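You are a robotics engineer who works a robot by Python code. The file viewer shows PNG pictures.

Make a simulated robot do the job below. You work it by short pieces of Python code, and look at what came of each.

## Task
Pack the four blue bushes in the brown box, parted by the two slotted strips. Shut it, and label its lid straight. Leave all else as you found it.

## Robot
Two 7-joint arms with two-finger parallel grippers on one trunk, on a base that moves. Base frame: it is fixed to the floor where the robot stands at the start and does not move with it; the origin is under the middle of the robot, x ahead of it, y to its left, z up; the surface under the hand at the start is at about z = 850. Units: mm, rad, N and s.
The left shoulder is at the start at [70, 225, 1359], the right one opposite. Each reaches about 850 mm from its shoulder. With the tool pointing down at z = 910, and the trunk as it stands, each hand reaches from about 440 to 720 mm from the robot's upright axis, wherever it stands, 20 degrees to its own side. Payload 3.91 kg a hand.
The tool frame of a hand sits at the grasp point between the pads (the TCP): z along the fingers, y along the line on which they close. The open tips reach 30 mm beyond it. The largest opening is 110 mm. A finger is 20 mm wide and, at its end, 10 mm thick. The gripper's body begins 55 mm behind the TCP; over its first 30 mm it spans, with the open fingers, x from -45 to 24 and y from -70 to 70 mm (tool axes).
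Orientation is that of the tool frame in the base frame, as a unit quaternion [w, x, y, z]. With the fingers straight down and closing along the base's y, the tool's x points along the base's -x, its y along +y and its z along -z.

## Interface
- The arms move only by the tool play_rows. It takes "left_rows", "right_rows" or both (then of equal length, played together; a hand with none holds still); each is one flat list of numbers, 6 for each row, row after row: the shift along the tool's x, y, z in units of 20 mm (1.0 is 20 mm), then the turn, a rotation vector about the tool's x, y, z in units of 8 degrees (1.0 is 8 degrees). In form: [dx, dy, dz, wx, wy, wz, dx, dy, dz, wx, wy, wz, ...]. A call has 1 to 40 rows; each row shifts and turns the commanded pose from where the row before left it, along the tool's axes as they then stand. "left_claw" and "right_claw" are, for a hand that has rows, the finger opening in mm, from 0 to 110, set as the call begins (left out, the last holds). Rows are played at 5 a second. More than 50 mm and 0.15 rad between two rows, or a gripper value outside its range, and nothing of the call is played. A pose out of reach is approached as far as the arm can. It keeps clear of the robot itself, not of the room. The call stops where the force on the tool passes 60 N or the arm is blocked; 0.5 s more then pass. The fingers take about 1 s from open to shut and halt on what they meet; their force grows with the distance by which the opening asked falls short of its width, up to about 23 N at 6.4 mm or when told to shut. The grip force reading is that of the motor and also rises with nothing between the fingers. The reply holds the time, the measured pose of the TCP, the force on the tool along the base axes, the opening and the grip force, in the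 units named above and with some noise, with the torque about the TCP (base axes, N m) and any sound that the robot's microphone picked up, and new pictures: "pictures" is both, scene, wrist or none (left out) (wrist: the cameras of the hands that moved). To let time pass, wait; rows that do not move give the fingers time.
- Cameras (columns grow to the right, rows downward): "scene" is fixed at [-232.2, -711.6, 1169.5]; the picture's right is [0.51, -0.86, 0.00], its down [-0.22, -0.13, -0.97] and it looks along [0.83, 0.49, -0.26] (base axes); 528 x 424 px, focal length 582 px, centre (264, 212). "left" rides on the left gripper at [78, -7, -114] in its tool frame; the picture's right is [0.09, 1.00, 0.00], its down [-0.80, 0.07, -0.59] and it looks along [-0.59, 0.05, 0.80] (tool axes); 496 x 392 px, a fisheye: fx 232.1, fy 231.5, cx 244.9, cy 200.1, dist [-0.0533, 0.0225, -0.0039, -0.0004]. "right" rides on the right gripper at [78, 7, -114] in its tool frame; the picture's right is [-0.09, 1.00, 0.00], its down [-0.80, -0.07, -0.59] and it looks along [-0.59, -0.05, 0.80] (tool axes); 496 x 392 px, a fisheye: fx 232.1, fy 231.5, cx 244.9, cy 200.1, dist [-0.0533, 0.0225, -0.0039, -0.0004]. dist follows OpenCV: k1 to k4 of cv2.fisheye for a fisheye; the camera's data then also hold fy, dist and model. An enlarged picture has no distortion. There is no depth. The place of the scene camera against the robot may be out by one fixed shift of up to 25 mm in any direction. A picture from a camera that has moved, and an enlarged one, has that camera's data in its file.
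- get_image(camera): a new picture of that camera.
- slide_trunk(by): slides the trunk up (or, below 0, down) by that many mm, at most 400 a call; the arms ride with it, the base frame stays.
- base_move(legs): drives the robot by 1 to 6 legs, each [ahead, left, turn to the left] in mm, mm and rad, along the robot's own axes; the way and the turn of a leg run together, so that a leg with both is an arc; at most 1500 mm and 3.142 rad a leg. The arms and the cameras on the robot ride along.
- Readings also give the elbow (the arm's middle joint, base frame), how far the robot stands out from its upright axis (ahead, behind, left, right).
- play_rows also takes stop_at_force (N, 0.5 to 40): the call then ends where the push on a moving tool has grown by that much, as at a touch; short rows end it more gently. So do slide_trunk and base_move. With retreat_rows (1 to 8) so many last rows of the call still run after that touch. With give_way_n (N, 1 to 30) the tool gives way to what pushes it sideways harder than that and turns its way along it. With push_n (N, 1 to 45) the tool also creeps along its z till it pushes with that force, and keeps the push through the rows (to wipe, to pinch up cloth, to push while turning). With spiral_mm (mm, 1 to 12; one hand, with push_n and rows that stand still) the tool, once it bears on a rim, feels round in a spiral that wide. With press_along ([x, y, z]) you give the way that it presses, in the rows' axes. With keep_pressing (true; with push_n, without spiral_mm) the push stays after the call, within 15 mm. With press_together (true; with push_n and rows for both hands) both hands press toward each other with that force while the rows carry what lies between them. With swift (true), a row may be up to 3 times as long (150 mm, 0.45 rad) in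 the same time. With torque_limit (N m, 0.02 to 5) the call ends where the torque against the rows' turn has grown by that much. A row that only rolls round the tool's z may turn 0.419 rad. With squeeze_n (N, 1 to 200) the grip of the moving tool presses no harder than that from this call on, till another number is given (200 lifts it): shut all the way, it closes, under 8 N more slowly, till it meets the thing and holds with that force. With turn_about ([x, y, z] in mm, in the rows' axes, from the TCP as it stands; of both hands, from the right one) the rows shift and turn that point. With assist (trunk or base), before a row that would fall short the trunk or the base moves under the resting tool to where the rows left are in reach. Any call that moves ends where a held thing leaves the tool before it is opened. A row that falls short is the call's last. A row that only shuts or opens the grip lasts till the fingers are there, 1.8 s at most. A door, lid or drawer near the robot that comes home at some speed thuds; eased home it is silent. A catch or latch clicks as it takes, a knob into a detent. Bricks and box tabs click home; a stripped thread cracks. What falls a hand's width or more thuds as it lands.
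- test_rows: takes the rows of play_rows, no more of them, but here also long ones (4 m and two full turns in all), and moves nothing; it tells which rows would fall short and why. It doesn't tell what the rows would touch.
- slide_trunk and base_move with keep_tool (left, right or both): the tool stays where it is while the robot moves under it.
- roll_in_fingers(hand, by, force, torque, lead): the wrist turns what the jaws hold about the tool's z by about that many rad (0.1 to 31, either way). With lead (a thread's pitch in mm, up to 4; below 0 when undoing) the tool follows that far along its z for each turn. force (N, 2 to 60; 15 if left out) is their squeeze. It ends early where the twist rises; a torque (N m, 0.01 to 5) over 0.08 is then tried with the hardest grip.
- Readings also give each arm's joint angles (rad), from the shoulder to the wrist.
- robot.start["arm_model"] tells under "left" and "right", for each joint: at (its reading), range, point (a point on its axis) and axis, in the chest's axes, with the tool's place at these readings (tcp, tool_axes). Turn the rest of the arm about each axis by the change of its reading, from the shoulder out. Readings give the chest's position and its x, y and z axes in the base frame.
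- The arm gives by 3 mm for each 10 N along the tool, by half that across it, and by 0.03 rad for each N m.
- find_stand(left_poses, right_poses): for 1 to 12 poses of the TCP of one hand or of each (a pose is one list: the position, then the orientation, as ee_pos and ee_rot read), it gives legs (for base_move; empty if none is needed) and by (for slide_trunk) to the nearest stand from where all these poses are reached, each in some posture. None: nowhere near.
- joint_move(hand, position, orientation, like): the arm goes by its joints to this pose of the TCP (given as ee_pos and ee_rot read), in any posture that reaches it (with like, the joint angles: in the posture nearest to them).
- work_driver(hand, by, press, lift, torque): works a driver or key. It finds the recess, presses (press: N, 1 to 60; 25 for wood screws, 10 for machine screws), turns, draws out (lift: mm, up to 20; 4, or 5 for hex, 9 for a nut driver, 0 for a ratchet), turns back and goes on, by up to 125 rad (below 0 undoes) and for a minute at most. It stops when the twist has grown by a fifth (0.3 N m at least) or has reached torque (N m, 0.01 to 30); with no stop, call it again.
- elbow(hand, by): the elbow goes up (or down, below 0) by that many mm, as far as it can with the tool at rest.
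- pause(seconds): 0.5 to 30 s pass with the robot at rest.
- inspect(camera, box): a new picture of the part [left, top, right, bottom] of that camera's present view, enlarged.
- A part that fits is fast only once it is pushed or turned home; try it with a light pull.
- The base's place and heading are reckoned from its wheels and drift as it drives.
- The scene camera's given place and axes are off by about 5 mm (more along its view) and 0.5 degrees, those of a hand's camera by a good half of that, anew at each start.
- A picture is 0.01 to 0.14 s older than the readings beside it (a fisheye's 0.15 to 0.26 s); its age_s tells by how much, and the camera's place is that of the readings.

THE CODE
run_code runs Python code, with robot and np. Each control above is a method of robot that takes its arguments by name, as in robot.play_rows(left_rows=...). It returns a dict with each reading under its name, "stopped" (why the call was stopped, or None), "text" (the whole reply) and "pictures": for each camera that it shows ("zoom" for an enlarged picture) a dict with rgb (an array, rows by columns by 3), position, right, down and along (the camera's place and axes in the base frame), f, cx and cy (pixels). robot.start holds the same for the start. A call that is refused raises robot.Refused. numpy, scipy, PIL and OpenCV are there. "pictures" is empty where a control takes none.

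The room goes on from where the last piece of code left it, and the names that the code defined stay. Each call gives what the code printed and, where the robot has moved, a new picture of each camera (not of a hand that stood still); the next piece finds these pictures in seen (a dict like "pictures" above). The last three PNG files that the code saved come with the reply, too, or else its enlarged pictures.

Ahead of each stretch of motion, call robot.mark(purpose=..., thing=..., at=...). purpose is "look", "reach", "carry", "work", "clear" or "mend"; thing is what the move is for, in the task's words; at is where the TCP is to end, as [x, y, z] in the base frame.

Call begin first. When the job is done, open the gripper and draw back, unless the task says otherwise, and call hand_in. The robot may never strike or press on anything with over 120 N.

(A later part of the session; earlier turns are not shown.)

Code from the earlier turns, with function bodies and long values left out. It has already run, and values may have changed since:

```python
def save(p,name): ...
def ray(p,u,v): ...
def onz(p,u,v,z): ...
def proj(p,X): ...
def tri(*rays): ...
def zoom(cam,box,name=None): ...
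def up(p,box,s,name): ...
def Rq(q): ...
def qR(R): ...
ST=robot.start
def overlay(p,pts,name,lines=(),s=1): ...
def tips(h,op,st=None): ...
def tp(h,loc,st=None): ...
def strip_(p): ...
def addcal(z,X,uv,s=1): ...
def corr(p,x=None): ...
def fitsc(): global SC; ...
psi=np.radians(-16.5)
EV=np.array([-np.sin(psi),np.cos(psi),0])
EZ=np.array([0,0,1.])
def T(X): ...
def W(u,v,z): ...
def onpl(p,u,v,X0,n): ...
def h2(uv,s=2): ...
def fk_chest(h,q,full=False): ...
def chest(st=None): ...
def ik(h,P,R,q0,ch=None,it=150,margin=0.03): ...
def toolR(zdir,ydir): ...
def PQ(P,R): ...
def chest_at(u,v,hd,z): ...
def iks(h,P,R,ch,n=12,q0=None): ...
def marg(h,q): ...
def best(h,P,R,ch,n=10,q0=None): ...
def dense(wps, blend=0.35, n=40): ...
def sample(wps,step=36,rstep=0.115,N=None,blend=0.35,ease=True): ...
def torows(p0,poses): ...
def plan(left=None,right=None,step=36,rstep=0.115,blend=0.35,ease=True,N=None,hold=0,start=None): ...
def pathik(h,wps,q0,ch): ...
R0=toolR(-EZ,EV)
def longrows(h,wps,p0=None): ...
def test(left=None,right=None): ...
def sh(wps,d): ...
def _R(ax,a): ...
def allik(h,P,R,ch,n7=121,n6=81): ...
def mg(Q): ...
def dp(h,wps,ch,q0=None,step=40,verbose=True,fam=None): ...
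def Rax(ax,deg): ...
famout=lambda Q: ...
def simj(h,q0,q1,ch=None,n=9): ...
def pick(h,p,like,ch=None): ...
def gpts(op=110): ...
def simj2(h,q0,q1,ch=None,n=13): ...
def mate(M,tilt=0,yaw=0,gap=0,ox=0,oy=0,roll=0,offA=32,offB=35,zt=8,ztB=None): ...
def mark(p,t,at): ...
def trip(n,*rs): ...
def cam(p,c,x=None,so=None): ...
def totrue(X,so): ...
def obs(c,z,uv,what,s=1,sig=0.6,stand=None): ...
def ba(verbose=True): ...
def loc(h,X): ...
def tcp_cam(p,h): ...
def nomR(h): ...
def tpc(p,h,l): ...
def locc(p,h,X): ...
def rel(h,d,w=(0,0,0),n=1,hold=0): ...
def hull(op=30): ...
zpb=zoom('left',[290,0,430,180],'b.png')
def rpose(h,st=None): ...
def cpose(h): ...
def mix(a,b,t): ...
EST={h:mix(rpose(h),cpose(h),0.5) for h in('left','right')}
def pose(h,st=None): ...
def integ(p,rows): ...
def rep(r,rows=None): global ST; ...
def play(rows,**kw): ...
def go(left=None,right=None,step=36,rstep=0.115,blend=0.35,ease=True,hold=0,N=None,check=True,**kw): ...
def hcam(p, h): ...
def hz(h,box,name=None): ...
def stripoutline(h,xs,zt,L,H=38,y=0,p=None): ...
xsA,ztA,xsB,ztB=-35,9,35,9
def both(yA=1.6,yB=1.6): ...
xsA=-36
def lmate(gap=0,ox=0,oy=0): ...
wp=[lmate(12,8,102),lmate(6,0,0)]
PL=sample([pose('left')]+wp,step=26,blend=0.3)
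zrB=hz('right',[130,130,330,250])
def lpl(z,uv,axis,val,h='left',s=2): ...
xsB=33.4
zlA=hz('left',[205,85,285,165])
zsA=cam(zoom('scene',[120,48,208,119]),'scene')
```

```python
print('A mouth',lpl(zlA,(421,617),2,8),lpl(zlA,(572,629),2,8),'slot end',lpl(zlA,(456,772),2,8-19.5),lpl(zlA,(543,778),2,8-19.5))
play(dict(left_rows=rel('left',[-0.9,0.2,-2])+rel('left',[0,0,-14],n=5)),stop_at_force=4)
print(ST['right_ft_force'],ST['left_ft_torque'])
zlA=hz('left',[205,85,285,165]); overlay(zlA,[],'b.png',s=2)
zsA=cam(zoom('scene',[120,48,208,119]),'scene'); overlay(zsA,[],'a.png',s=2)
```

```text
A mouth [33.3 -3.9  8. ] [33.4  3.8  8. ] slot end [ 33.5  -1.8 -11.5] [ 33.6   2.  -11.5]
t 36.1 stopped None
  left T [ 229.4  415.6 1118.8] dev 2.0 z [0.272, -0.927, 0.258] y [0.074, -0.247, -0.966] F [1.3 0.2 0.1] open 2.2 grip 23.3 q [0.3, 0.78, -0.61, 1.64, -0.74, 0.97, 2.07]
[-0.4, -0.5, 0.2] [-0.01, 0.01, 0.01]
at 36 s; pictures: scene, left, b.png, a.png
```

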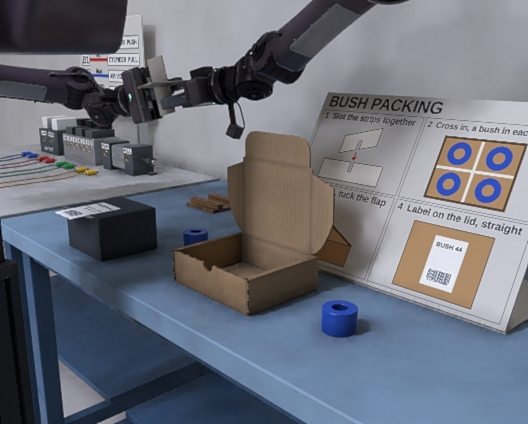

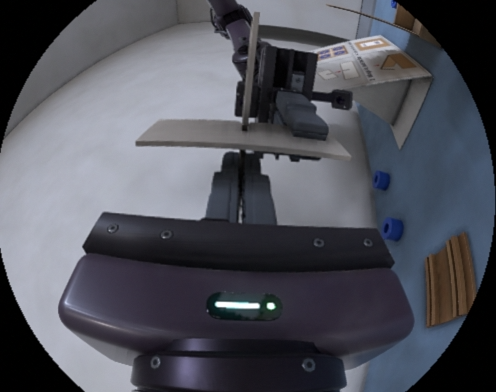

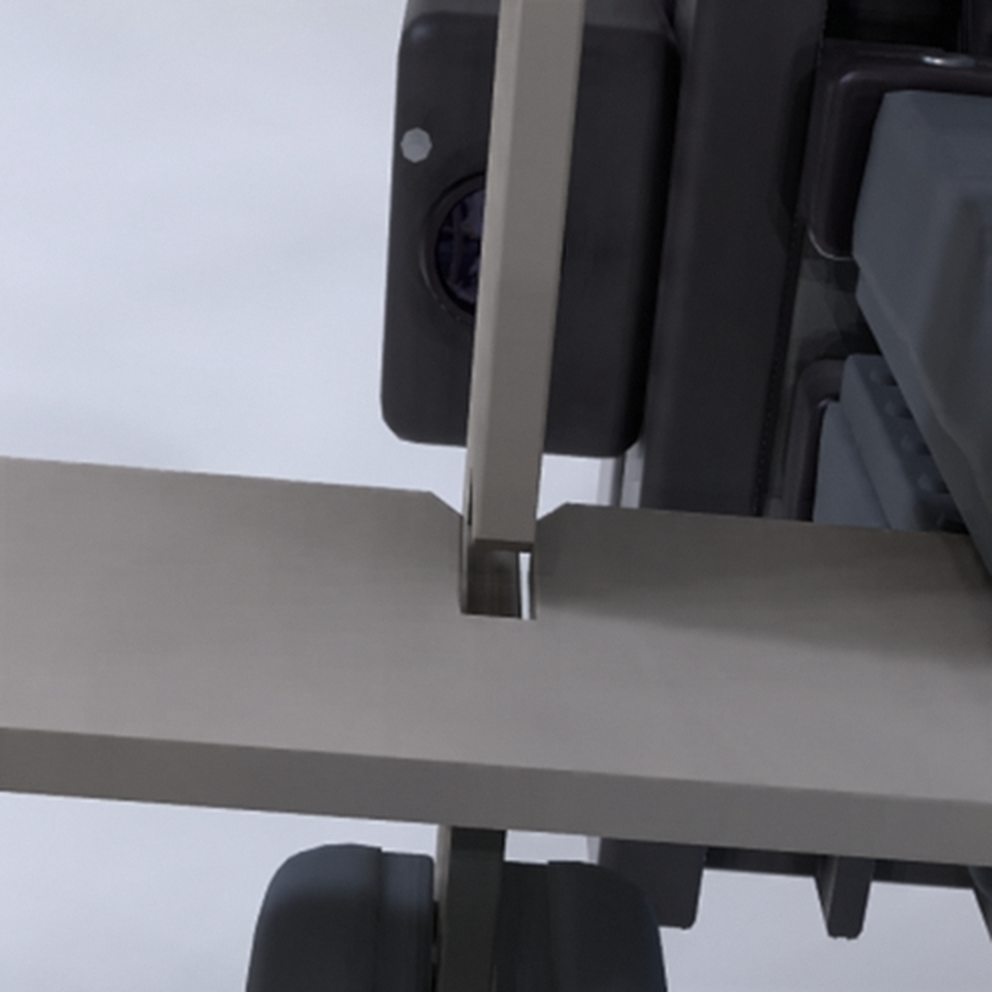

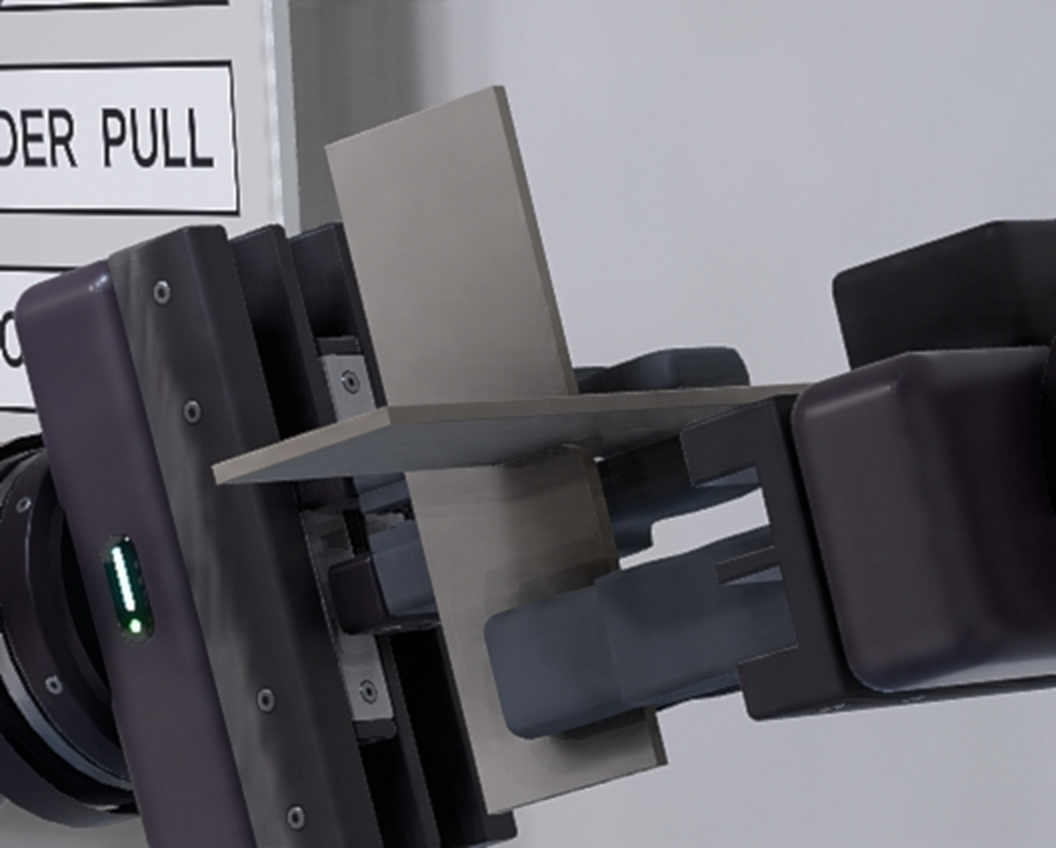

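```python
play(dict(left_rows=rel('left',[0,0,-20],n=5)+rel('left',[0,0,-5.6],n=7)),stop_at_force=3)
print(ST['right_ft_force'],ST['left_ft_torque'])
zlA=hz('left',[130,60,370,200]); overlay(zlA,[],'b.png',s=2)
zsA=cam(zoom('scene',[120,48,208,119]),'scene'); overlay(zsA,[],'a.png',s=2)
print(loc('right',tp('left',[xsB,0,ztB])))
```

```text
t 37.8 stopped stopped in row 6 (left hand): the force on the tool changed by as much as was asked; the commanded pose now lies on the row's line, as far along as the tool got
  left T [ 225.3  431.5 1114.1] dev 8.5 z [0.272, -0.927, 0.258] y [0.075, -0.247, -0.966] F [-0.2 -0.3 -0.3] open 2.2 grip 22.7 q [0.3, 0.8, -0.61, 1.63, -0.75, 1.01, 2.06]
   ["stopped in row 6 (left hand): the force on the tool changed by as much as was asked; the commanded pose now lies on the row's line, as far along as the tool got"]
[0.0, -0.1, 0.3] [0.02, -0.03, 0.02]
[-34.7   0.3  41.7]
at 38 s; pictures: scene, left, b.png, a.png
```

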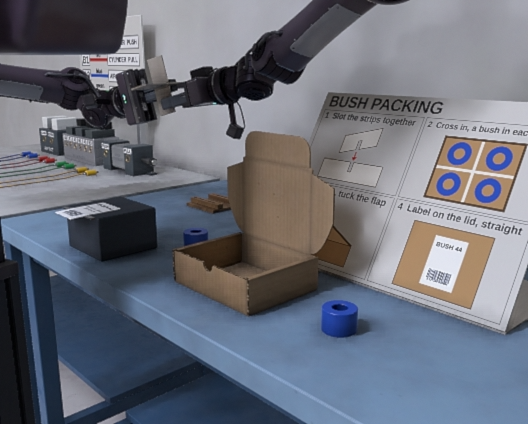

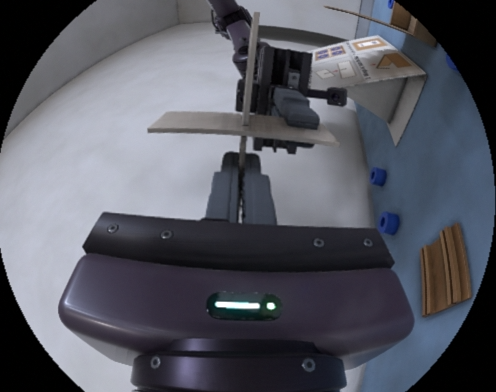

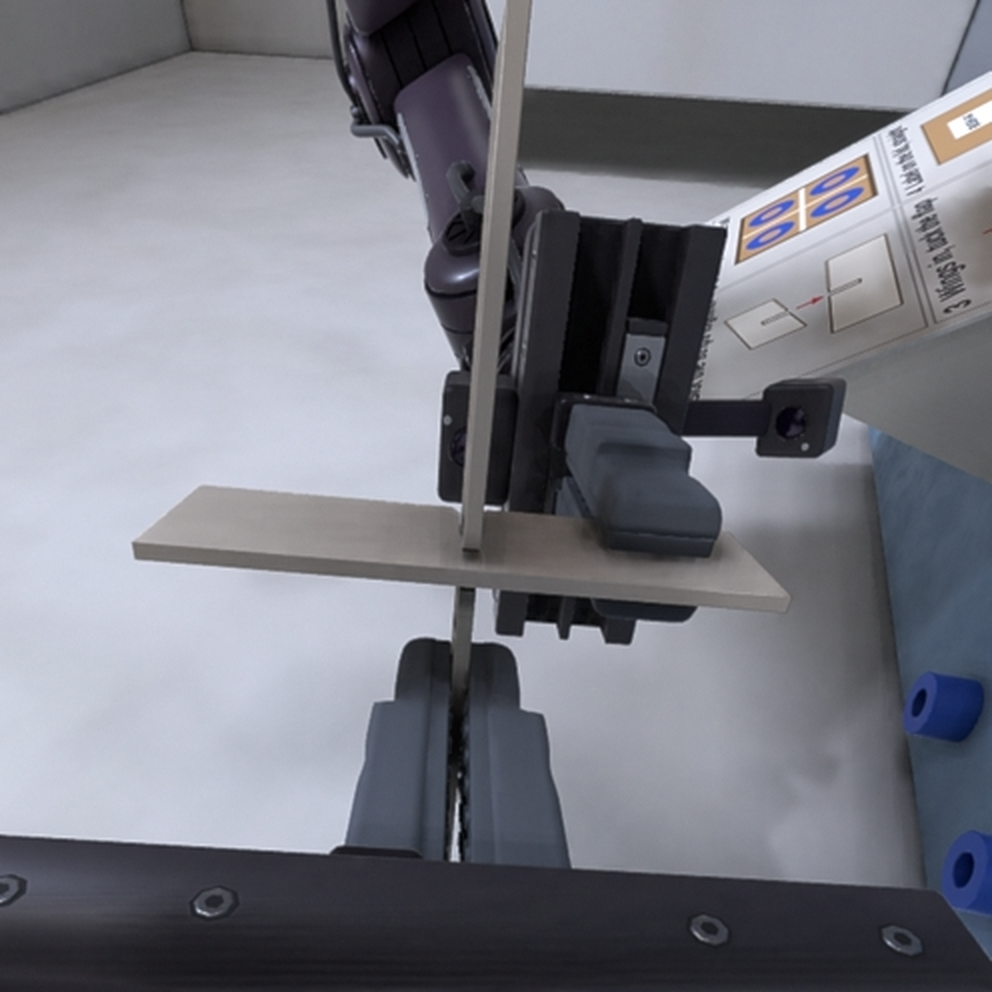

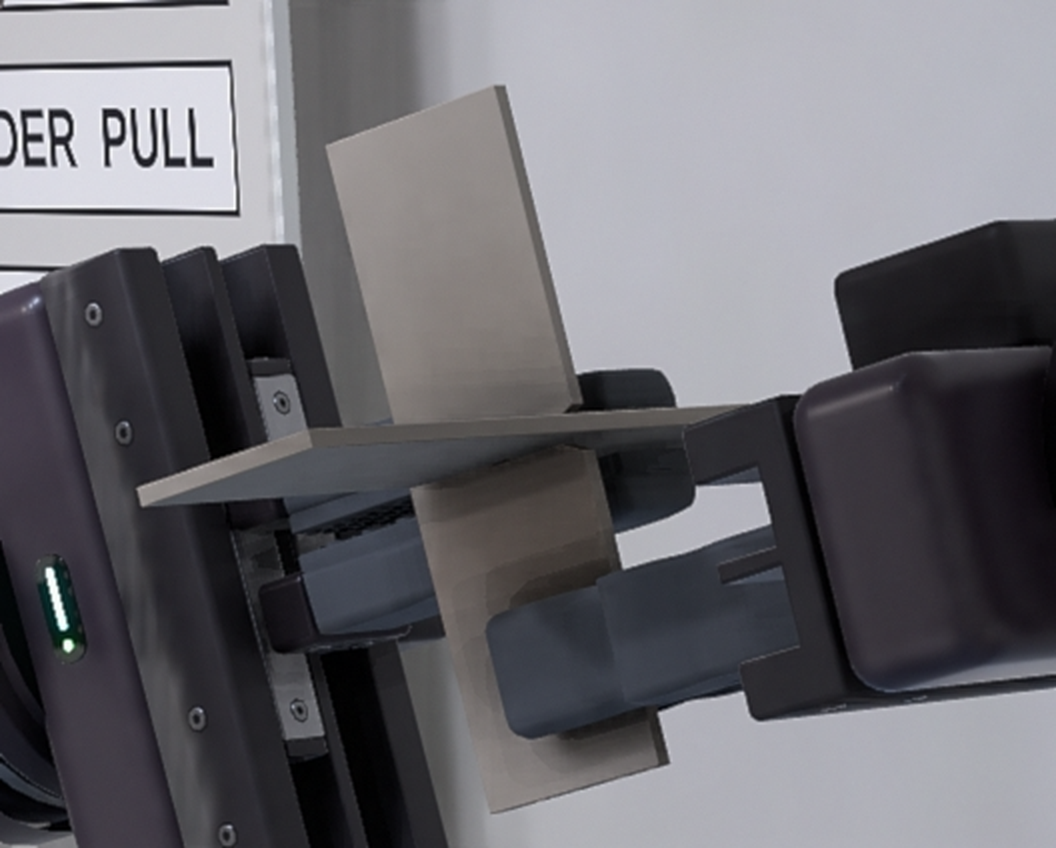

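```python
play(dict(left_rows=rel('left',[0,0,-6.5],n=6,hold=2)),stop_at_force=5)
print(ST['right_ft_force'],ST['left_ft_torque'])
zlA=hz('left',[205,85,285,165]); overlay(zlA,[],'b.png',s=2)
zsA=cam(zoom('scene',[120,48,208,119]),'scene'); overlay(zsA,[],'a.png',s=2)
print(loc('right',tp('left',[xsB,0,ztB])))
```

```text
t 39.6 stopped None
  left T [ 223.6  437.  1112.6] dev 1.8 z [0.273, -0.927, 0.259] y [0.075, -0.248, -0.966] F [ 0.6 -1.   0.4] open 2.2 grip 23.0 q [0.29, 0.81, -0.6, 1.62, -0.75, 1.02, 2.06]
[-0.5, 1.8, -0.2] [0.01, 0.02, 0.06]
[-34.7   0.3  47.5]
at 40 s; pictures: scene, left, b.png, a.png
```

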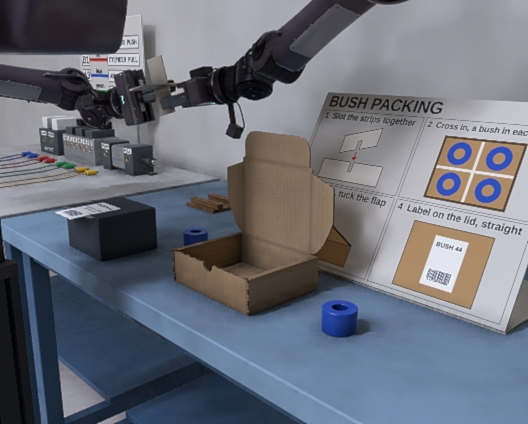

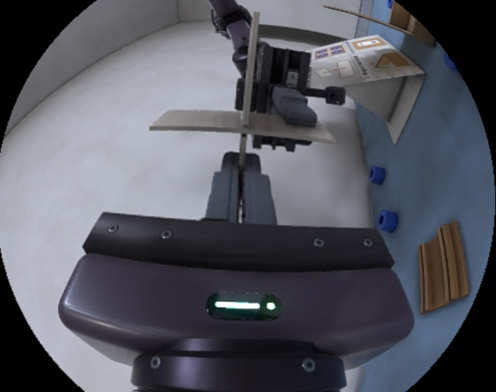

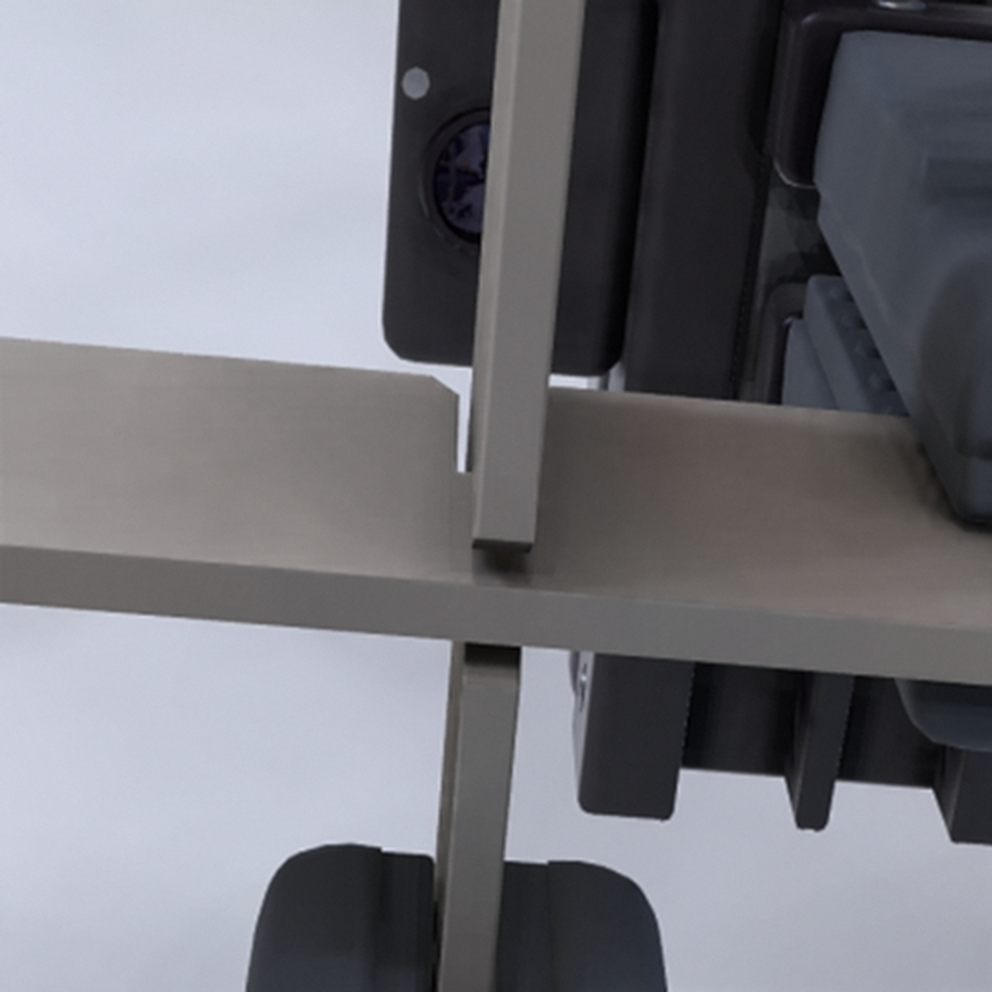

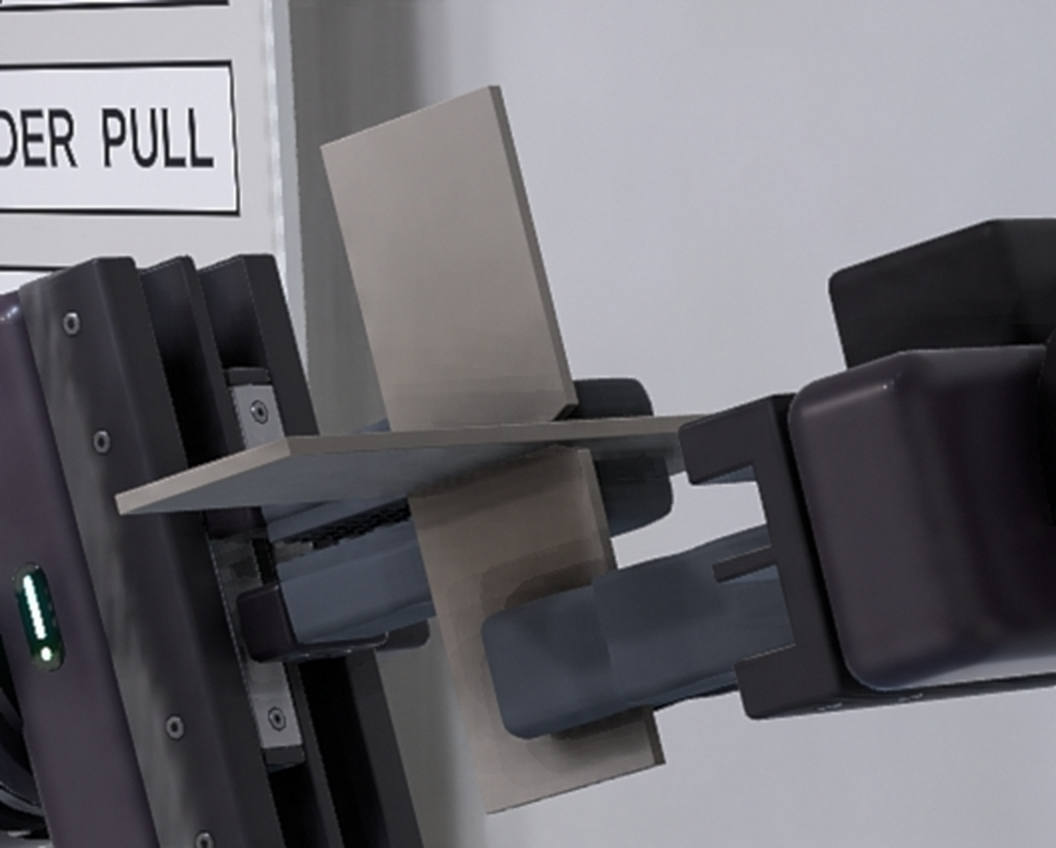

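```python
L4=seen['left']; zpb2=hz('left',[300,20,420,250],'a.png')
def lean(th,az=0,flip=False):
    # tool leaning by th deg, its top toward -u turned by az deg (ccw); closing axis level
    R=Rax(EZ,az)@Rax(EV,-th)@R0
    return R@Rax([0,0,1],180) if flip else R
def gp(c,ztip,R): return (np.array([c[0],c[1],ztip])-30*R[:,2]+np.array([0,0,0]),R)
def gpw(u,v,ztip,R,zc=None):
    # TCP such that the finger axis passes the bush axis 8 mm above the tips
    d=R[:,2]; Ptip=W(u,v,ztip+8)+d*(8/-d[2]); return (Ptip-30*d,R)
def mm(h,p,ch,fam=famout):
    Q,E=allik(h,*p,ch,61,41); Q=Q[fam(Q)]
    return mg(Q).max() if len(Q) else -1
import itertools,time
t0=time.time(); res=[]
th=25
keys=[('right',(W(27,0,900),R0)),('right',(W(27,0,975),R0)),('right',gpw(53,-189,868,lean(10))),('right',gpw(33,-36,874,lean(10))),
      ('left',gpw(462,98,868,lean(th,-35))),('left',gpw(448,245,868,lean(th,0))),('left',gpw(94,-36,874,lean(th))),('left',gpw(94,36,874,lean(th))),('left',gpw(80,-36,940,lean(th))),('left',gpw(33,36,874,lean(10))),('left',gpw(33,36,940,lean(10))),('left',gpw(123,196,868,lean(10)))]
for u,v,hd,z in itertools.product((-190,-230,-270),(-120,-60,0,60),(-15,0,15),(1400,1358,1290)):
    ch=chest_at(u,v,psi+np.radians(hd),z); m=[]
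    for h,p in keys:
        m.append(mm(h,p,ch))
        if m[-1]<0: break
    res.append((min(m),u,v,hd,z,np.round(m,2).tolist()))
res.sort(key=lambda r:-r[0]); print(time.time()-t0)
for r in res[:14]: print(r)
```

```text
0.9975543022155762
(np.float64(0.314098543214528), -190, 0, 0, 1400, [0.45, 0.31, 0.36, 0.52, 0.67, 0.84, 0.58, 0.59, 0.38, 0.52, 0.33, 0.52])
(np.float64(0.3029940778462912), -230, 0, 0, 1358, [0.31, 0.32, 0.33, 0.43, 0.55, 0.76, 0.5, 0.52, 0.32, 0.43, 0.3, 0.48])
(np.float64(0.26808113657302135), -190, 60, 0, 1400, [0.49, 0.27, 0.36, 0.43, 0.51, 0.81, 0.54, 0.59, 0.34, 0.49, 0.31, 0.55])
(np.float64(0.2370930143842403), -270, 0, 0, 1290, [0.25, 0.3, 0.24, 0.26, 0.43, 0.68, 0.36, 0.41, 0.24, 0.27, 0.26, 0.31])
(np.float64(0.235941683128722), -230, 0, 0, 1400, [0.43, 0.24, 0.45, 0.57, 0.36, 0.71, 0.65, 0.64, 0.42, 0.57, 0.36, 0.6])
(np.float64(0.230867034928818), -190, 60, -15, 1400, [0.44, 0.23, 0.49, 0.52, 0.86, 0.88, 0.46, 0.52, 0.28, 0.5, 0.32, 0.42])
(np.float64(0.2306983740357711), -190, -60, 0, 1400, [0.41, 0.26, 0.43, 0.5, 0.78, 0.85, 0.6, 0.49, 0.4, 0.43, 0.23, 0.51])
(np.float64(0.22931384279265332), -190, 0, 0, 1358, [0.33, 0.33, 0.25, 0.4, 0.75, 0.77, 0.45, 0.47, 0.27, 0.41, 0.23, 0.4])
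(np.float64(0.21189955260839666), -270, -60, -15, 1400, [0.31, 0.21, 0.64, 0.51, 0.62, 0.8, 0.59, 0.48, 0.39, 0.44, 0.24, 0.57])
(np.float64(0.2099890232142929), -230, 60, -15, 1400, [0.42, 0.21, 0.57, 0.6, 0.81, 0.88, 0.53, 0.59, 0.33, 0.52, 0.33, 0.5])
(np.float64(0.2056935529855819), -190, 0, -15, 1400, [0.42, 0.21, 0.5, 0.57, 0.87, 0.9, 0.51, 0.49, 0.33, 0.44, 0.24, 0.38])
(np.float64(0.20416589227179296), -270, -60, 0, 1358, [0.29, 0.21, 0.45, 0.4, 0.2, 0.58, 0.61, 0.51, 0.4, 0.44, 0.25, 0.55])
(np.float64(0.20351976386593718), -230, -120, 0, 1400, [0.37, 0.2, 0.56, 0.48, 0.45, 0.63, 0.57, 0.46, 0.36, 0.42, 0.23, 0.63])
(np.float64(0.2019700000000002), -230, -60, 0, 1400, [0.41, 0.2, 0.5, 0.51, 0.43, 0.69, 0.66, 0.54, 0.46, 0.49, 0.3, 0.6])
at 40 s; pictures: a.png
```

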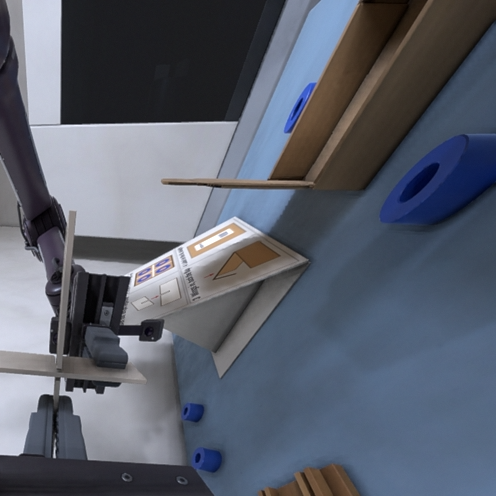

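```python
trip('foot back',ray(zpb2,220,378),ray(cam(zpb,'left'),176,383)); trip('foot front',ray(zpb2,308,262),ray(cam(zpb,'left'),281,218)); trip('strut foot',ray(zpb2,215,352),ray(cam(zpb,'left'),170,358))
print('b4',T(onz(zpb2,186,413,880)),'b3',T(onz(zpb2,199,460,880)))
mark('clear','long slotted strip',tp('left',[0,0,-55]))
play(dict(left_rows=[0.]*6*3+rel('left',[0,0,-6])+rel('left',[0,0,-14])+rel('left',[0,0,-20])+rel('left',[0,0,-15])),left_claw=13)
zlA=hz('left',[130,20,370,200]); overlay(zlA,[],'b.png',s=2)
zsA=cam(zoom('scene',[110,48,198,119]),'scene'); overlay(zsA,[],'a.png',s=2)
```

```text
foot back [374.3  91.3 860.8] [1.7, 1.7]
foot front [187.9  99.6 865. ] [1.2, 1.2]
strut foot [362.   11.3 864.4] [1.9, 1.9]
b4 [470.7 103.  880. ] b3 [450.4 253.4 880. ]
t 41.9 stopped None
  left T [ 208.6  488.  1098.5] dev 0.4 z [0.274, -0.926, 0.259] y [0.075, -0.248, -0.966] F [ 0.3 -1.3  0.3] open 13.6 grip 0.1 q [0.32, 0.9, -0.64, 1.53, -0.8, 1.18, 1.98]
at 42 s; pictures: scene, left, b.png, a.png
```

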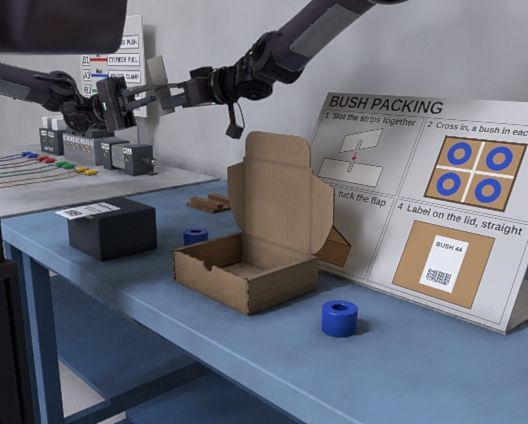

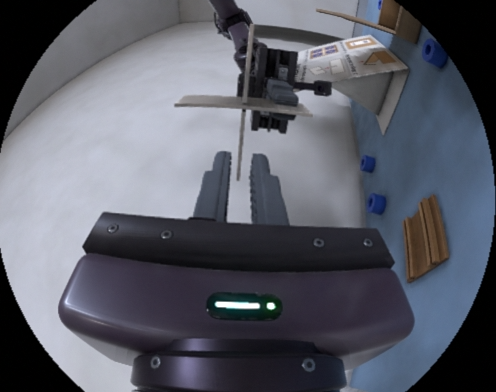

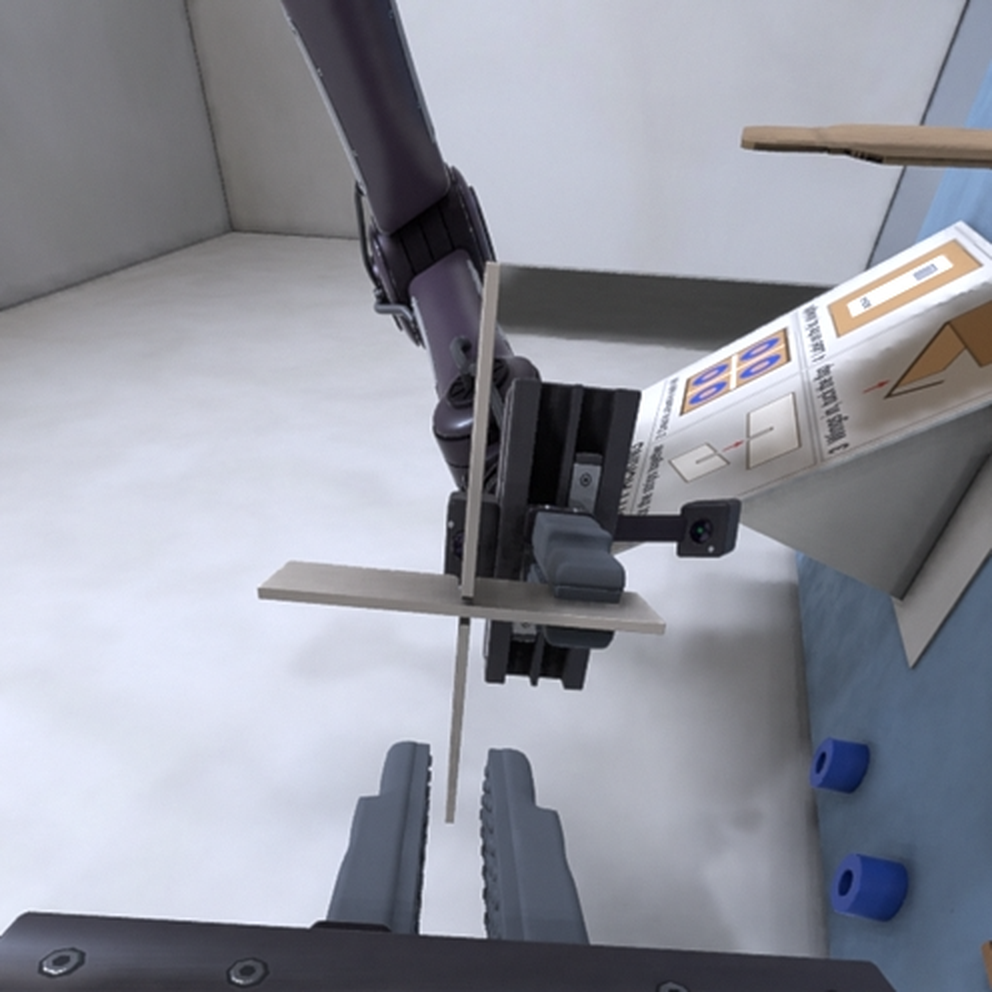

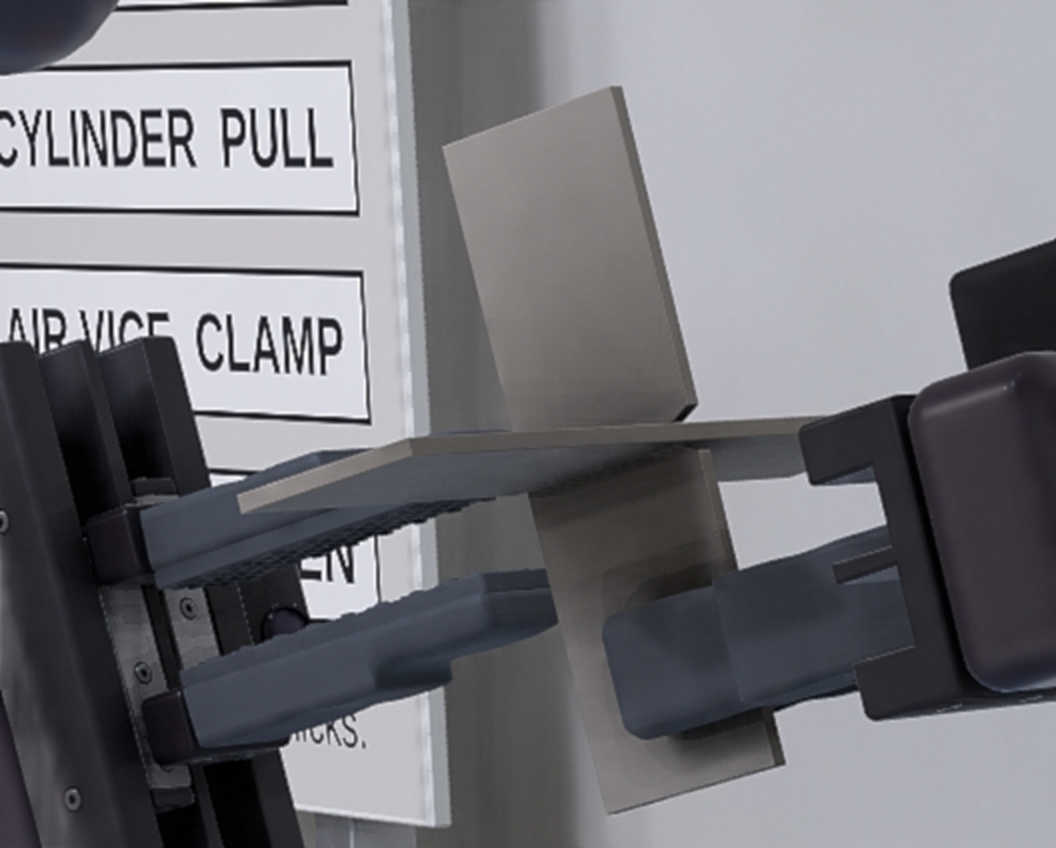

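```python
def Bm(x,y,h): return np.array([x,y,0.]),Rax(EZ,np.degrees(h))
def remap(p,Bfrom,Bto):
    Rr=Bto[1]@Bfrom[1].T; return (Bto[0]+Rr@(p[0]-Bfrom[0]),Rr@p[1])
B1=Bm(*ST['robot x, y, heading']); B2=Bm(*W(-235,10,0)[:2],psi)
mp=lambda L:[remap(p,B2,B1) for p in L]
Rready=(W(5,0,1000),R0); Lready=(W(290,245,1010),lean(25,-30))
b4=(465,101); b3=(449,249); b2=(123,196); b1=(53,-189)
g4=gpw(*b4,868,lean(25,-35)); g3=gpw(*b3,868,lean(25,0))
upz=lambda p,d:(p[0]+[0,0,d],p[1])
test(left=mp([Lready]),right=mp([Rready,(W(27,0,900),R0),(W(27,0,975),R0),upz(gpw(*b1,868,lean(10)),70),gpw(*b1,868,lean(10)),upz(gpw(*b1,868,lean(10)),70),upz(gpw(33,-36,874,lean(10)),60),gpw(33,-36,874,lean(10))]))
Rpark=upz(gpw(53,-230,868,lean(10)),100)
test(right=mp([Rready,Rpark]),left=mp([Lready,upz(g4,60),g4,upz(g4,50),(W(280,240,980),lean(25,-15)),(W(40,215,985),lean(25)),upz(gpw(70,-36,874,lean(25)),65),gpw(94,-36,874,lean(25))]))
# sweep of the drive
leg=B1[1].T@(B2[0]-B1[0]); dth=psi-ST['robot x, y, heading'][2]; print(leg,dth)
cross=np.array([[xsA+s*56.5,0,z] for s in(1,-1) for z in(9,47)]+[[xsA,s*69,z] for s in(1,-1) for z in(9,47)],float)
for t in np.linspace(0,1,6):
    Bt=Bm(*(B1[0]*(1-t)+B2[0]*t)[:2],B1[1][1,0]+dth*t); P,R=remap(Rready,B2,Bt); Pl,Rl=remap(Lready,B2,Bt)
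    print(T(P).round(),np.array([T(P+R@c) for c in cross]).max(0).round(),T(Pl).round())
```

```text
right hand would fall short: row 1, 2, 3, 4, 7, 8 (row 1: joint 5, 7 at its end (1 is at the shoulder); short by 43.0 mm and 0.419 rad; another posture of the arm reaches the last pose; with assist the robot looks for a place from which the rows are in reach)
left hand would fall short: row 6 (row 6: joint 4 at its end (1 is at the shoulder); short by 18.0 mm and 0.017 rad; another posture of the arm reaches the last pose; with assist the robot looks for a place from which the rows are in reach)
right hand would fall short: row 1, 2 (row 1: joint 5, 7 at its end (1 is at the shoulder); short by 43.0 mm and 0.419 rad; another posture of the arm reaches the last pose; with assist the robot looks for a place from which the rows are in reach)
[-115.7 -192.     0. ] -0.2849793265790644
[  55.  285. 1000.] [144. 361. 991.] [ 260.  600. 1010.]
[  47.  228. 1000.] [137. 303. 991.] [ 269.  531. 1010.]
[  37.  171. 1000.] [129. 245. 991.] [ 277.  461. 1010.]
[  27.  114. 1000.] [119. 187. 991.] [ 283.  390. 1010.]
[  17.   57. 1000.] [109. 128. 991.] [ 287.  318. 1010.]
[   5.    0. 1000.] [ 98.  69. 991.] [ 290.  245. 1010.]
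at 42 s; pictures: scene
```

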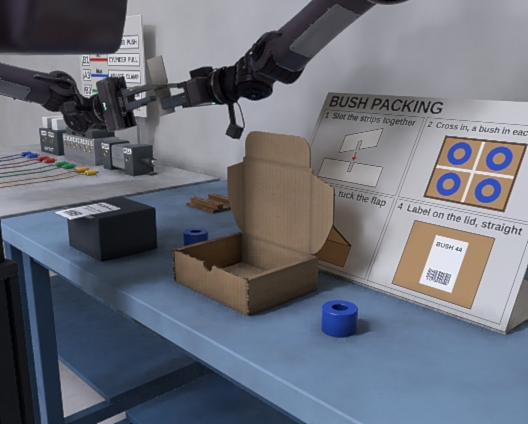

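```python
def show(h,p,ch,k=5):
    Q,E=allik(h,*p,ch); 
    if not len(Q): print('  none'); return
    Er=(E-ch[0])@ch[1]; sg=1 if h=='left' else -1
    o=np.argsort(Er[:,2]); 
    for i in o[np.linspace(0,len(o)-1,min(k,len(o))).astype(int)]: print('  ',h,Q[i].round(2).tolist(),'elbow rel',Er[i].round(),'m %.2f'%mg(Q[i]))
for u,v,z in [(-235,10,1358),(-270,60,1358),(-270,100,1358)]:
    ch=chest_at(u,v,psi,z); print(u,v,z)
    show('right',(W(27,0,900),R0),ch,9); print(); show('right',(W(27,0,975),R0),ch,6)
```

```text
-235 10 1358
   right [-0.28, 0.09, -0.6, 1.98, -0.61, -1.71, 1.2] elbow rel [  -1. -239. -292.] m 0.29
   right [-0.11, 0.28, -0.98, 1.99, 0.48, -1.71, 0.53] elbow rel [  45. -289. -292.] m 0.30
   right [-0.14, 0.27, -0.94, 1.99, 0.36, -1.7, 0.6] elbow rel [  38. -286. -292.] m 0.31
   right [-0.3, 0.02, -0.52, 1.95, -0.85, -1.74, 1.35] elbow rel [  -5. -219. -292.] m 0.27
   right [-0.3, -0.02, -0.48, 1.94, -0.98, -1.76, 1.43] elbow rel [  -6. -207. -291.] m 0.25
   right [0.13, 0.3, -1.28, 1.91, 1.2, -1.8, 0.1] elbow rel [ 111. -292. -289.] m 0.21
   right [0.23, 0.3, -1.39, 1.87, 1.4, -1.86, 0.0] elbow rel [ 138. -291. -284.] m 0.07
   right [1.57, 0.0, -2.3, 1.95, -0.88, -0.25, -2.86] elbow rel [ 367. -207.  -14.] m 0.15
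   right [1.81, -0.27, -2.53, 1.98, -0.54, -0.12, -2.65] elbow rel [ 348. -130.   51.] m 0.04

   right [-0.16, 0.21, -0.83, 2.17, 0.05, -1.91, 0.8] elbow rel [  33. -269. -295.] m 0.09
   right [-0.29, 0.05, -0.65, 2.17, -0.39, -1.93, 1.0] elbow rel [  -4. -225. -292.] m 0.08
   right [0.13, 0.35, -1.17, 2.15, 0.73, -1.96, 0.5] elbow rel [ 112. -307. -285.] m 0.04
   right [1.42, 0.23, -1.89, 2.08, -1.33, -0.3, -2.87] elbow rel [ 359. -270.  -51.] m 0.13
   right [1.83, 0.0, -2.23, 2.13, -0.88, -0.1, -2.71] elbow rel [ 360. -207.   64.] m 0.30
   right [2.16, -0.32, -2.45, 2.16, -0.4, 0.02, -2.5] elbow rel [ 308. -115.  143.] m 0.08
-270 60 1358
   right [-0.32, 0.01, -0.35, 1.99, -0.72, -1.72, 1.05] elbow rel [  -9. -218. -291.] m 0.29
   right [-0.32, -0.01, -0.33, 1.98, -0.8, -1.73, 1.1] elbow rel [  -9. -211. -291.] m 0.28
   right [-0.31, 0.08, -0.43, 2.0, -0.47, -1.7, 0.9] elbow rel [  -8. -238. -291.] m 0.31
   right [-0.3, 0.12, -0.48, 2.01, -0.31, -1.69, 0.8] elbow rel [  -6. -249. -291.] m 0.31
   right [-0.28, 0.17, -0.56, 2.02, -0.06, -1.69, 0.65] elbow rel [   0. -263. -290.] m 0.32
   right [-0.03, 0.32, -0.97, 1.95, 1.01, -1.76, -0.0] elbow rel [  70. -301. -290.] m 0.25
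   right [0.09, 0.35, -1.11, 1.91, 1.28, -1.81, -0.15] elbow rel [ 101. -306. -286.] m 0.19
   right [1.07, 0.48, -1.74, 1.91, -1.33, -0.55, 2.97] elbow rel [ 306. -343. -136.] m 0.03
   right [1.78, -0.03, -2.56, 2.0, -0.57, -0.15, -2.88] elbow rel [ 363. -202.   46.] m 0.01

   right [-0.23, 0.17, -0.6, 2.19, 0.03, -1.91, 0.6] elbow rel [  15. -261. -294.] m 0.10
   right [-0.3, 0.04, -0.47, 2.19, -0.31, -1.92, 0.75] elbow rel [  -5. -223. -292.] m 0.09
   right [-0.03, 0.35, -0.87, 2.18, 0.59, -1.94, 0.35] elbow rel [  72. -311. -287.] m 0.07
   right [0.16, 0.44, -1.09, 2.15, 0.95, -2.0, 0.2] elbow rel [ 121. -333. -274.] m 0.01
   right [1.76, 0.28, -2.21, 2.15, -0.97, -0.15, -2.95] elbow rel [ 357. -289.   43.] m 0.05
   right [2.09, -0.06, -2.53, 2.18, -0.49, -0.01, -2.75] elbow rel [ 334. -191.  133.] m 0.04
-270 100 1358
   right [-0.17, 0.34, -0.79, 2.03, 0.89, -1.72, -0.05] elbow rel [  32. -309. -286.] m 0.29
   right [-0.2, 0.33, -0.74, 2.04, 0.78, -1.71, 0.02] elbow rel [  23. -305. -286.] m 0.30
   right [-0.1, 0.37, -0.87, 2.01, 1.07, -1.75, -0.15] elbow rel [  50. -315. -285.] m 0.26
   right [-0.39, 0.05, -0.28, 2.06, -0.52, -1.69, 0.8] elbow rel [ -29. -232. -285.] m 0.32
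   right [-0.3, 0.26, -0.59, 2.07, 0.39, -1.68, 0.25] elbow rel [  -4. -289. -284.] m 0.33
   right [-0.38, 0.14, -0.39, 2.07, -0.19, -1.67, 0.6] elbow rel [ -26. -256. -284.] m 0.34
   right [0.02, 0.41, -1.0, 1.97, 1.33, -1.81, -0.29] elbow rel [  82. -325. -282.] m 0.13
   right [0.98, 0.64, -1.64, 1.97, -1.35, -0.6, 2.85] elbow rel [ 276. -384. -142.] m 0.12
   right [1.38, 0.52, -2.1, 2.01, -1.05, -0.41, 3.0] elbow rel [ 329. -355.  -62.] m 0.00

   right [-0.33, 0.15, -0.44, 2.25, -0.03, -1.89, 0.5] elbow rel [ -13. -258. -288.] m 0.11
   right [-0.37, 0.04, -0.35, 2.25, -0.27, -1.9, 0.6] elbow rel [ -24. -228. -287.] m 0.11
   right [-0.21, 0.33, -0.64, 2.25, 0.41, -1.91, 0.31] elbow rel [  24. -308. -285.] m 0.10
   right [-0.09, 0.42, -0.79, 2.23, 0.68, -1.93, 0.2] elbow rel [  54. -332. -279.] m 0.07
   right [0.13, 0.54, -1.05, 2.2, 1.08, -2.0, 0.05] elbow rel [ 112. -361. -262.] m 0.00
   right [2.04, 0.13, -2.55, 2.24, -0.58, -0.08, -2.9] elbow rel [ 340. -250.  121.] m 0.01
at 42 s; pictures: none, as the robot has not moved
```

```python
famdown=lambda Q:(Q[:,1]<1.5)&(Q[:,1]>-0.05)&(Q[:,5]<-0.6)&(np.abs(Q[:,6])<2)
res=[]; th=25
keys=[('right',(W(27,0,900),R0)),('right',(W(20,0,975),R0)),('right',gpw(53,-189,868,lean(15))),('right',gpw(33,-36,874,lean(15))),
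      ('left',gpw(*b4,868,lean(th,-35))),('left',gpw(*b3,868,lean(th,0))),('left',gpw(94,-36,874,lean(th))),('left',gpw(94,36,874,lean(th))),('left',gpw(80,-36,940,lean(th))),('left',gpw(33,36,874,lean(15))),('left',gpw(33,36,940,lean(15))),('left',gpw(123,196,868,lean(15))),('left',gpw(45,190,940,lean(25)))]
for u,v,hd,z in itertools.product((-200,-225,-250,-275),(-90,-45,0,45),(-10,0,10),(1440,1400,1358)):
    ch=chest_at(u,v,psi+np.radians(hd),z); m=[]
    for h,p in keys:
        m.append(mm(h,p,ch,famdown))
        if m[-1]<0: break
    res.append((round(float(min(m)),2),u,v,hd,z,np.round(m,2).tolist()))
res.sort(key=lambda r:-r[0])
for r in res[:14]: print(r)
```

```text
(0.28, -200, 45, -10, 1440, [0.57, 0.35, 0.54, 0.63, 0.64, 0.93, 0.64, 0.7, 0.42, 0.66, 0.45, 0.55, 0.28])
(0.27, -225, 45, -10, 1440, [0.57, 0.33, 0.59, 0.66, 0.49, 0.84, 0.66, 0.74, 0.45, 0.68, 0.47, 0.6, 0.27])
(0.25, -200, 0, 0, 1440, [0.57, 0.35, 0.48, 0.64, 0.38, 0.74, 0.7, 0.72, 0.49, 0.65, 0.45, 0.61, 0.25])
(0.25, -250, 0, -10, 1440, [0.51, 0.31, 0.66, 0.78, 0.33, 0.69, 0.75, 0.71, 0.52, 0.64, 0.44, 0.63, 0.25])
(0.24, -200, -90, 0, 1440, [0.48, 0.31, 0.57, 0.64, 0.46, 0.67, 0.7, 0.58, 0.47, 0.5, 0.31, 0.63, 0.24])
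(0.24, -250, -45, -10, 1440, [0.42, 0.31, 0.69, 0.7, 0.39, 0.66, 0.76, 0.64, 0.54, 0.56, 0.37, 0.64, 0.24])
(0.23, -200, -45, 0, 1440, [0.56, 0.32, 0.51, 0.69, 0.43, 0.72, 0.77, 0.65, 0.54, 0.58, 0.38, 0.61, 0.23])
(0.23, -200, 0, -10, 1440, [0.56, 0.33, 0.55, 0.7, 0.71, 0.93, 0.67, 0.66, 0.45, 0.59, 0.39, 0.53, 0.23])
(0.23, -225, -45, -10, 1440, [0.47, 0.31, 0.64, 0.7, 0.58, 0.81, 0.73, 0.61, 0.51, 0.54, 0.34, 0.58, 0.23])
(0.23, -225, 0, -10, 1440, [0.54, 0.32, 0.6, 0.73, 0.54, 0.84, 0.71, 0.68, 0.49, 0.62, 0.41, 0.58, 0.23])
(0.22, -200, -45, -10, 1440, [0.51, 0.31, 0.58, 0.69, 0.73, 0.92, 0.7, 0.59, 0.49, 0.52, 0.32, 0.53, 0.22])
(0.19, -200, 45, 0, 1400, [0.48, 0.27, 0.34, 0.45, 0.45, 0.81, 0.56, 0.62, 0.36, 0.54, 0.36, 0.52, 0.19])
(0.16, -225, 45, -10, 1400, [0.43, 0.22, 0.47, 0.55, 0.66, 0.86, 0.56, 0.62, 0.35, 0.55, 0.35, 0.48, 0.16])
(0.16, -250, 45, -10, 1400, [0.42, 0.21, 0.53, 0.59, 0.49, 0.84, 0.6, 0.66, 0.38, 0.57, 0.37, 0.54, 0.16])
at 42 s; pictures: none, as the robot has not moved
```

```python
B2=Bm(*W(-210,0,0)[:2],psi-np.radians(6))
Rready=(W(3,0,990),R0); Lready=(W(290,245,1010),lean(25,-30))
chr_=(chest()[0]+[0,0,75],chest()[1])
Rr1=remap(Rready,B2,B1); Q,E=allik('right',*Rr1,chr_); Q=Q[famdown(Q)]
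def simcross(q0,q1,ch):
    C,Rc=ch
    for t in np.linspace(0,1,11):
        p,r,pts,axs=fk_chest('right',np.array(q0)*(1-t)+np.array(q1)*t,True); P=C+Rc@p
        print('   tcp',T(P).round(),'zdir',(Rc@r[:,2]).round(2).tolist(),'y_z %.2f'%(Rc@r[:,1])[2],'elbow',T(C+Rc@pts[3]).round(),'w5',T(C+Rc@pts[4]).round())
for j5 in (0.0,0.6):
    q=Q[np.abs(Q[:,4]-j5).argmin()]; print(q.round(2).tolist()); simcross(ST['right_joint angles'],q,chr_)
print(T(pose('left')[0]),T(remap(Lready,B2,B1)[0]))
```

```text
[-0.16, 0.28, -1.03, 2.05, -0.0, -1.73, 0.95]
   tcp [ 205.  369. 1168.] zdir [0.0, 0.97, -0.26] y_z -0.00 elbow [ 200. -127. 1374.] w5 [ 249.  126. 1250.]
   tcp [ 195.  395. 1144.] zdir [0.12, 0.95, -0.29] y_z 0.02 elbow [ 199. -114. 1342.] w5 [ 224.  147. 1228.]
   tcp [ 185.  416. 1122.] zdir [0.23, 0.91, -0.34] y_z 0.06 elbow [ 191. -102. 1310.] w5 [ 196.  166. 1210.]
   tcp [ 174.  429. 1102.] zdir [0.33, 0.86, -0.4] y_z 0.10 elbow [ 177.  -91. 1277.] w5 [ 167.  183. 1196.]
   tcp [ 162.  435. 1083.] zdir [0.42, 0.78, -0.47] y_z 0.14 elbow [ 157.  -81. 1245.] w5 [ 138.  198. 1185.]
   tcp [ 150.  433. 1064.] zdir [0.47, 0.68, -0.56] y_z 0.17 elbow [ 131.  -72. 1216.] w5 [ 110.  210. 1178.]
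   tcp [ 135.  423. 1045.] zdir [0.49, 0.56, -0.67] y_z 0.19 elbow [ 100.  -64. 1191.] w5 [  84.  220. 1173.]
   tcp [ 115.  404. 1026.] zdir [0.45, 0.42, -0.79] y_z 0.19 elbow [  64.  -58. 1170.] w5 [  60.  228. 1171.]
   tcp [  90.  378. 1010.] zdir [0.36, 0.28, -0.89] y_z 0.16 elbow [  24.  -52. 1155.] w5 [  39.  233. 1170.]
   tcp [ 59. 345. 997.] zdir [0.2, 0.13, -0.97] y_z 0.09 elbow [ -19.  -47. 1146.] w5 [  20.  236. 1170.]
   tcp [ 21. 307. 991.] zdir [0.0, -0.0, -1.0] y_z -0.00 elbow [ -63.  -41. 1144.] w5 [   3.  235. 1169.]
[0.02, 0.32, -1.28, 2.03, 0.6, -1.75, 0.6]
   tcp [ 205.  369. 1168.] zdir [0.0, 0.97, -0.26] y_z -0.00 elbow [ 200. -127. 1374.] w5 [ 249.  126. 1250.]
   tcp [ 205.  396. 1150.] zdir [0.15, 0.95, -0.26] y_z -0.03 elbow [ 200. -115. 1346.] w5 [ 225.  144. 1227.]
   tcp [ 204.  416. 1134.] zdir [0.3, 0.91, -0.28] y_z -0.04 elbow [ 194. -103. 1316.] w5 [ 198.  161. 1207.]
   tcp [ 203.  427. 1118.] zdir [0.44, 0.84, -0.32] y_z -0.03 elbow [ 183.  -92. 1287.] w5 [ 169.  176. 1191.]
   tcp [ 200.  430. 1100.] zdir [0.55, 0.74, -0.38] y_z -0.00 elbow [ 168.  -82. 1258.] w5 [ 139.  190. 1178.]
   tcp [ 193.  424. 1079.] zdir [0.62, 0.62, -0.48] y_z 0.03 elbow [ 147.  -73. 1231.] w5 [ 109.  203. 1169.]
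   tcp [ 179.  410. 1056.] zdir [0.64, 0.48, -0.6] y_z 0.05 elbow [ 122.  -65. 1206.] w5 [  80.  214. 1163.]
   tcp [ 156.  389. 1032.] zdir [0.59, 0.33, -0.74] y_z 0.06 elbow [  92.  -58. 1184.] w5 [  51.  224. 1160.]
   tcp [ 121.  363. 1011.] zdir [0.46, 0.2, -0.87] y_z 0.06 elbow [  59.  -51. 1166.] w5 [  25.  233. 1161.]
   tcp [ 75. 335. 995.] zdir [0.26, 0.08, -0.96] y_z 0.03 elbow [  23.  -45. 1153.] w5 [   1.  240. 1163.]
   tcp [ 20. 307. 991.] zdir [0.0, -0.0, -1.0] y_z -0.00 elbow [ -15.  -39. 1145.] w5 [ -21.  246. 1167.]
[ 208.6  488.  1098.5] [ 191.5  643.4 1010. ]
at 42 s; pictures: none, as the robot has not moved
```

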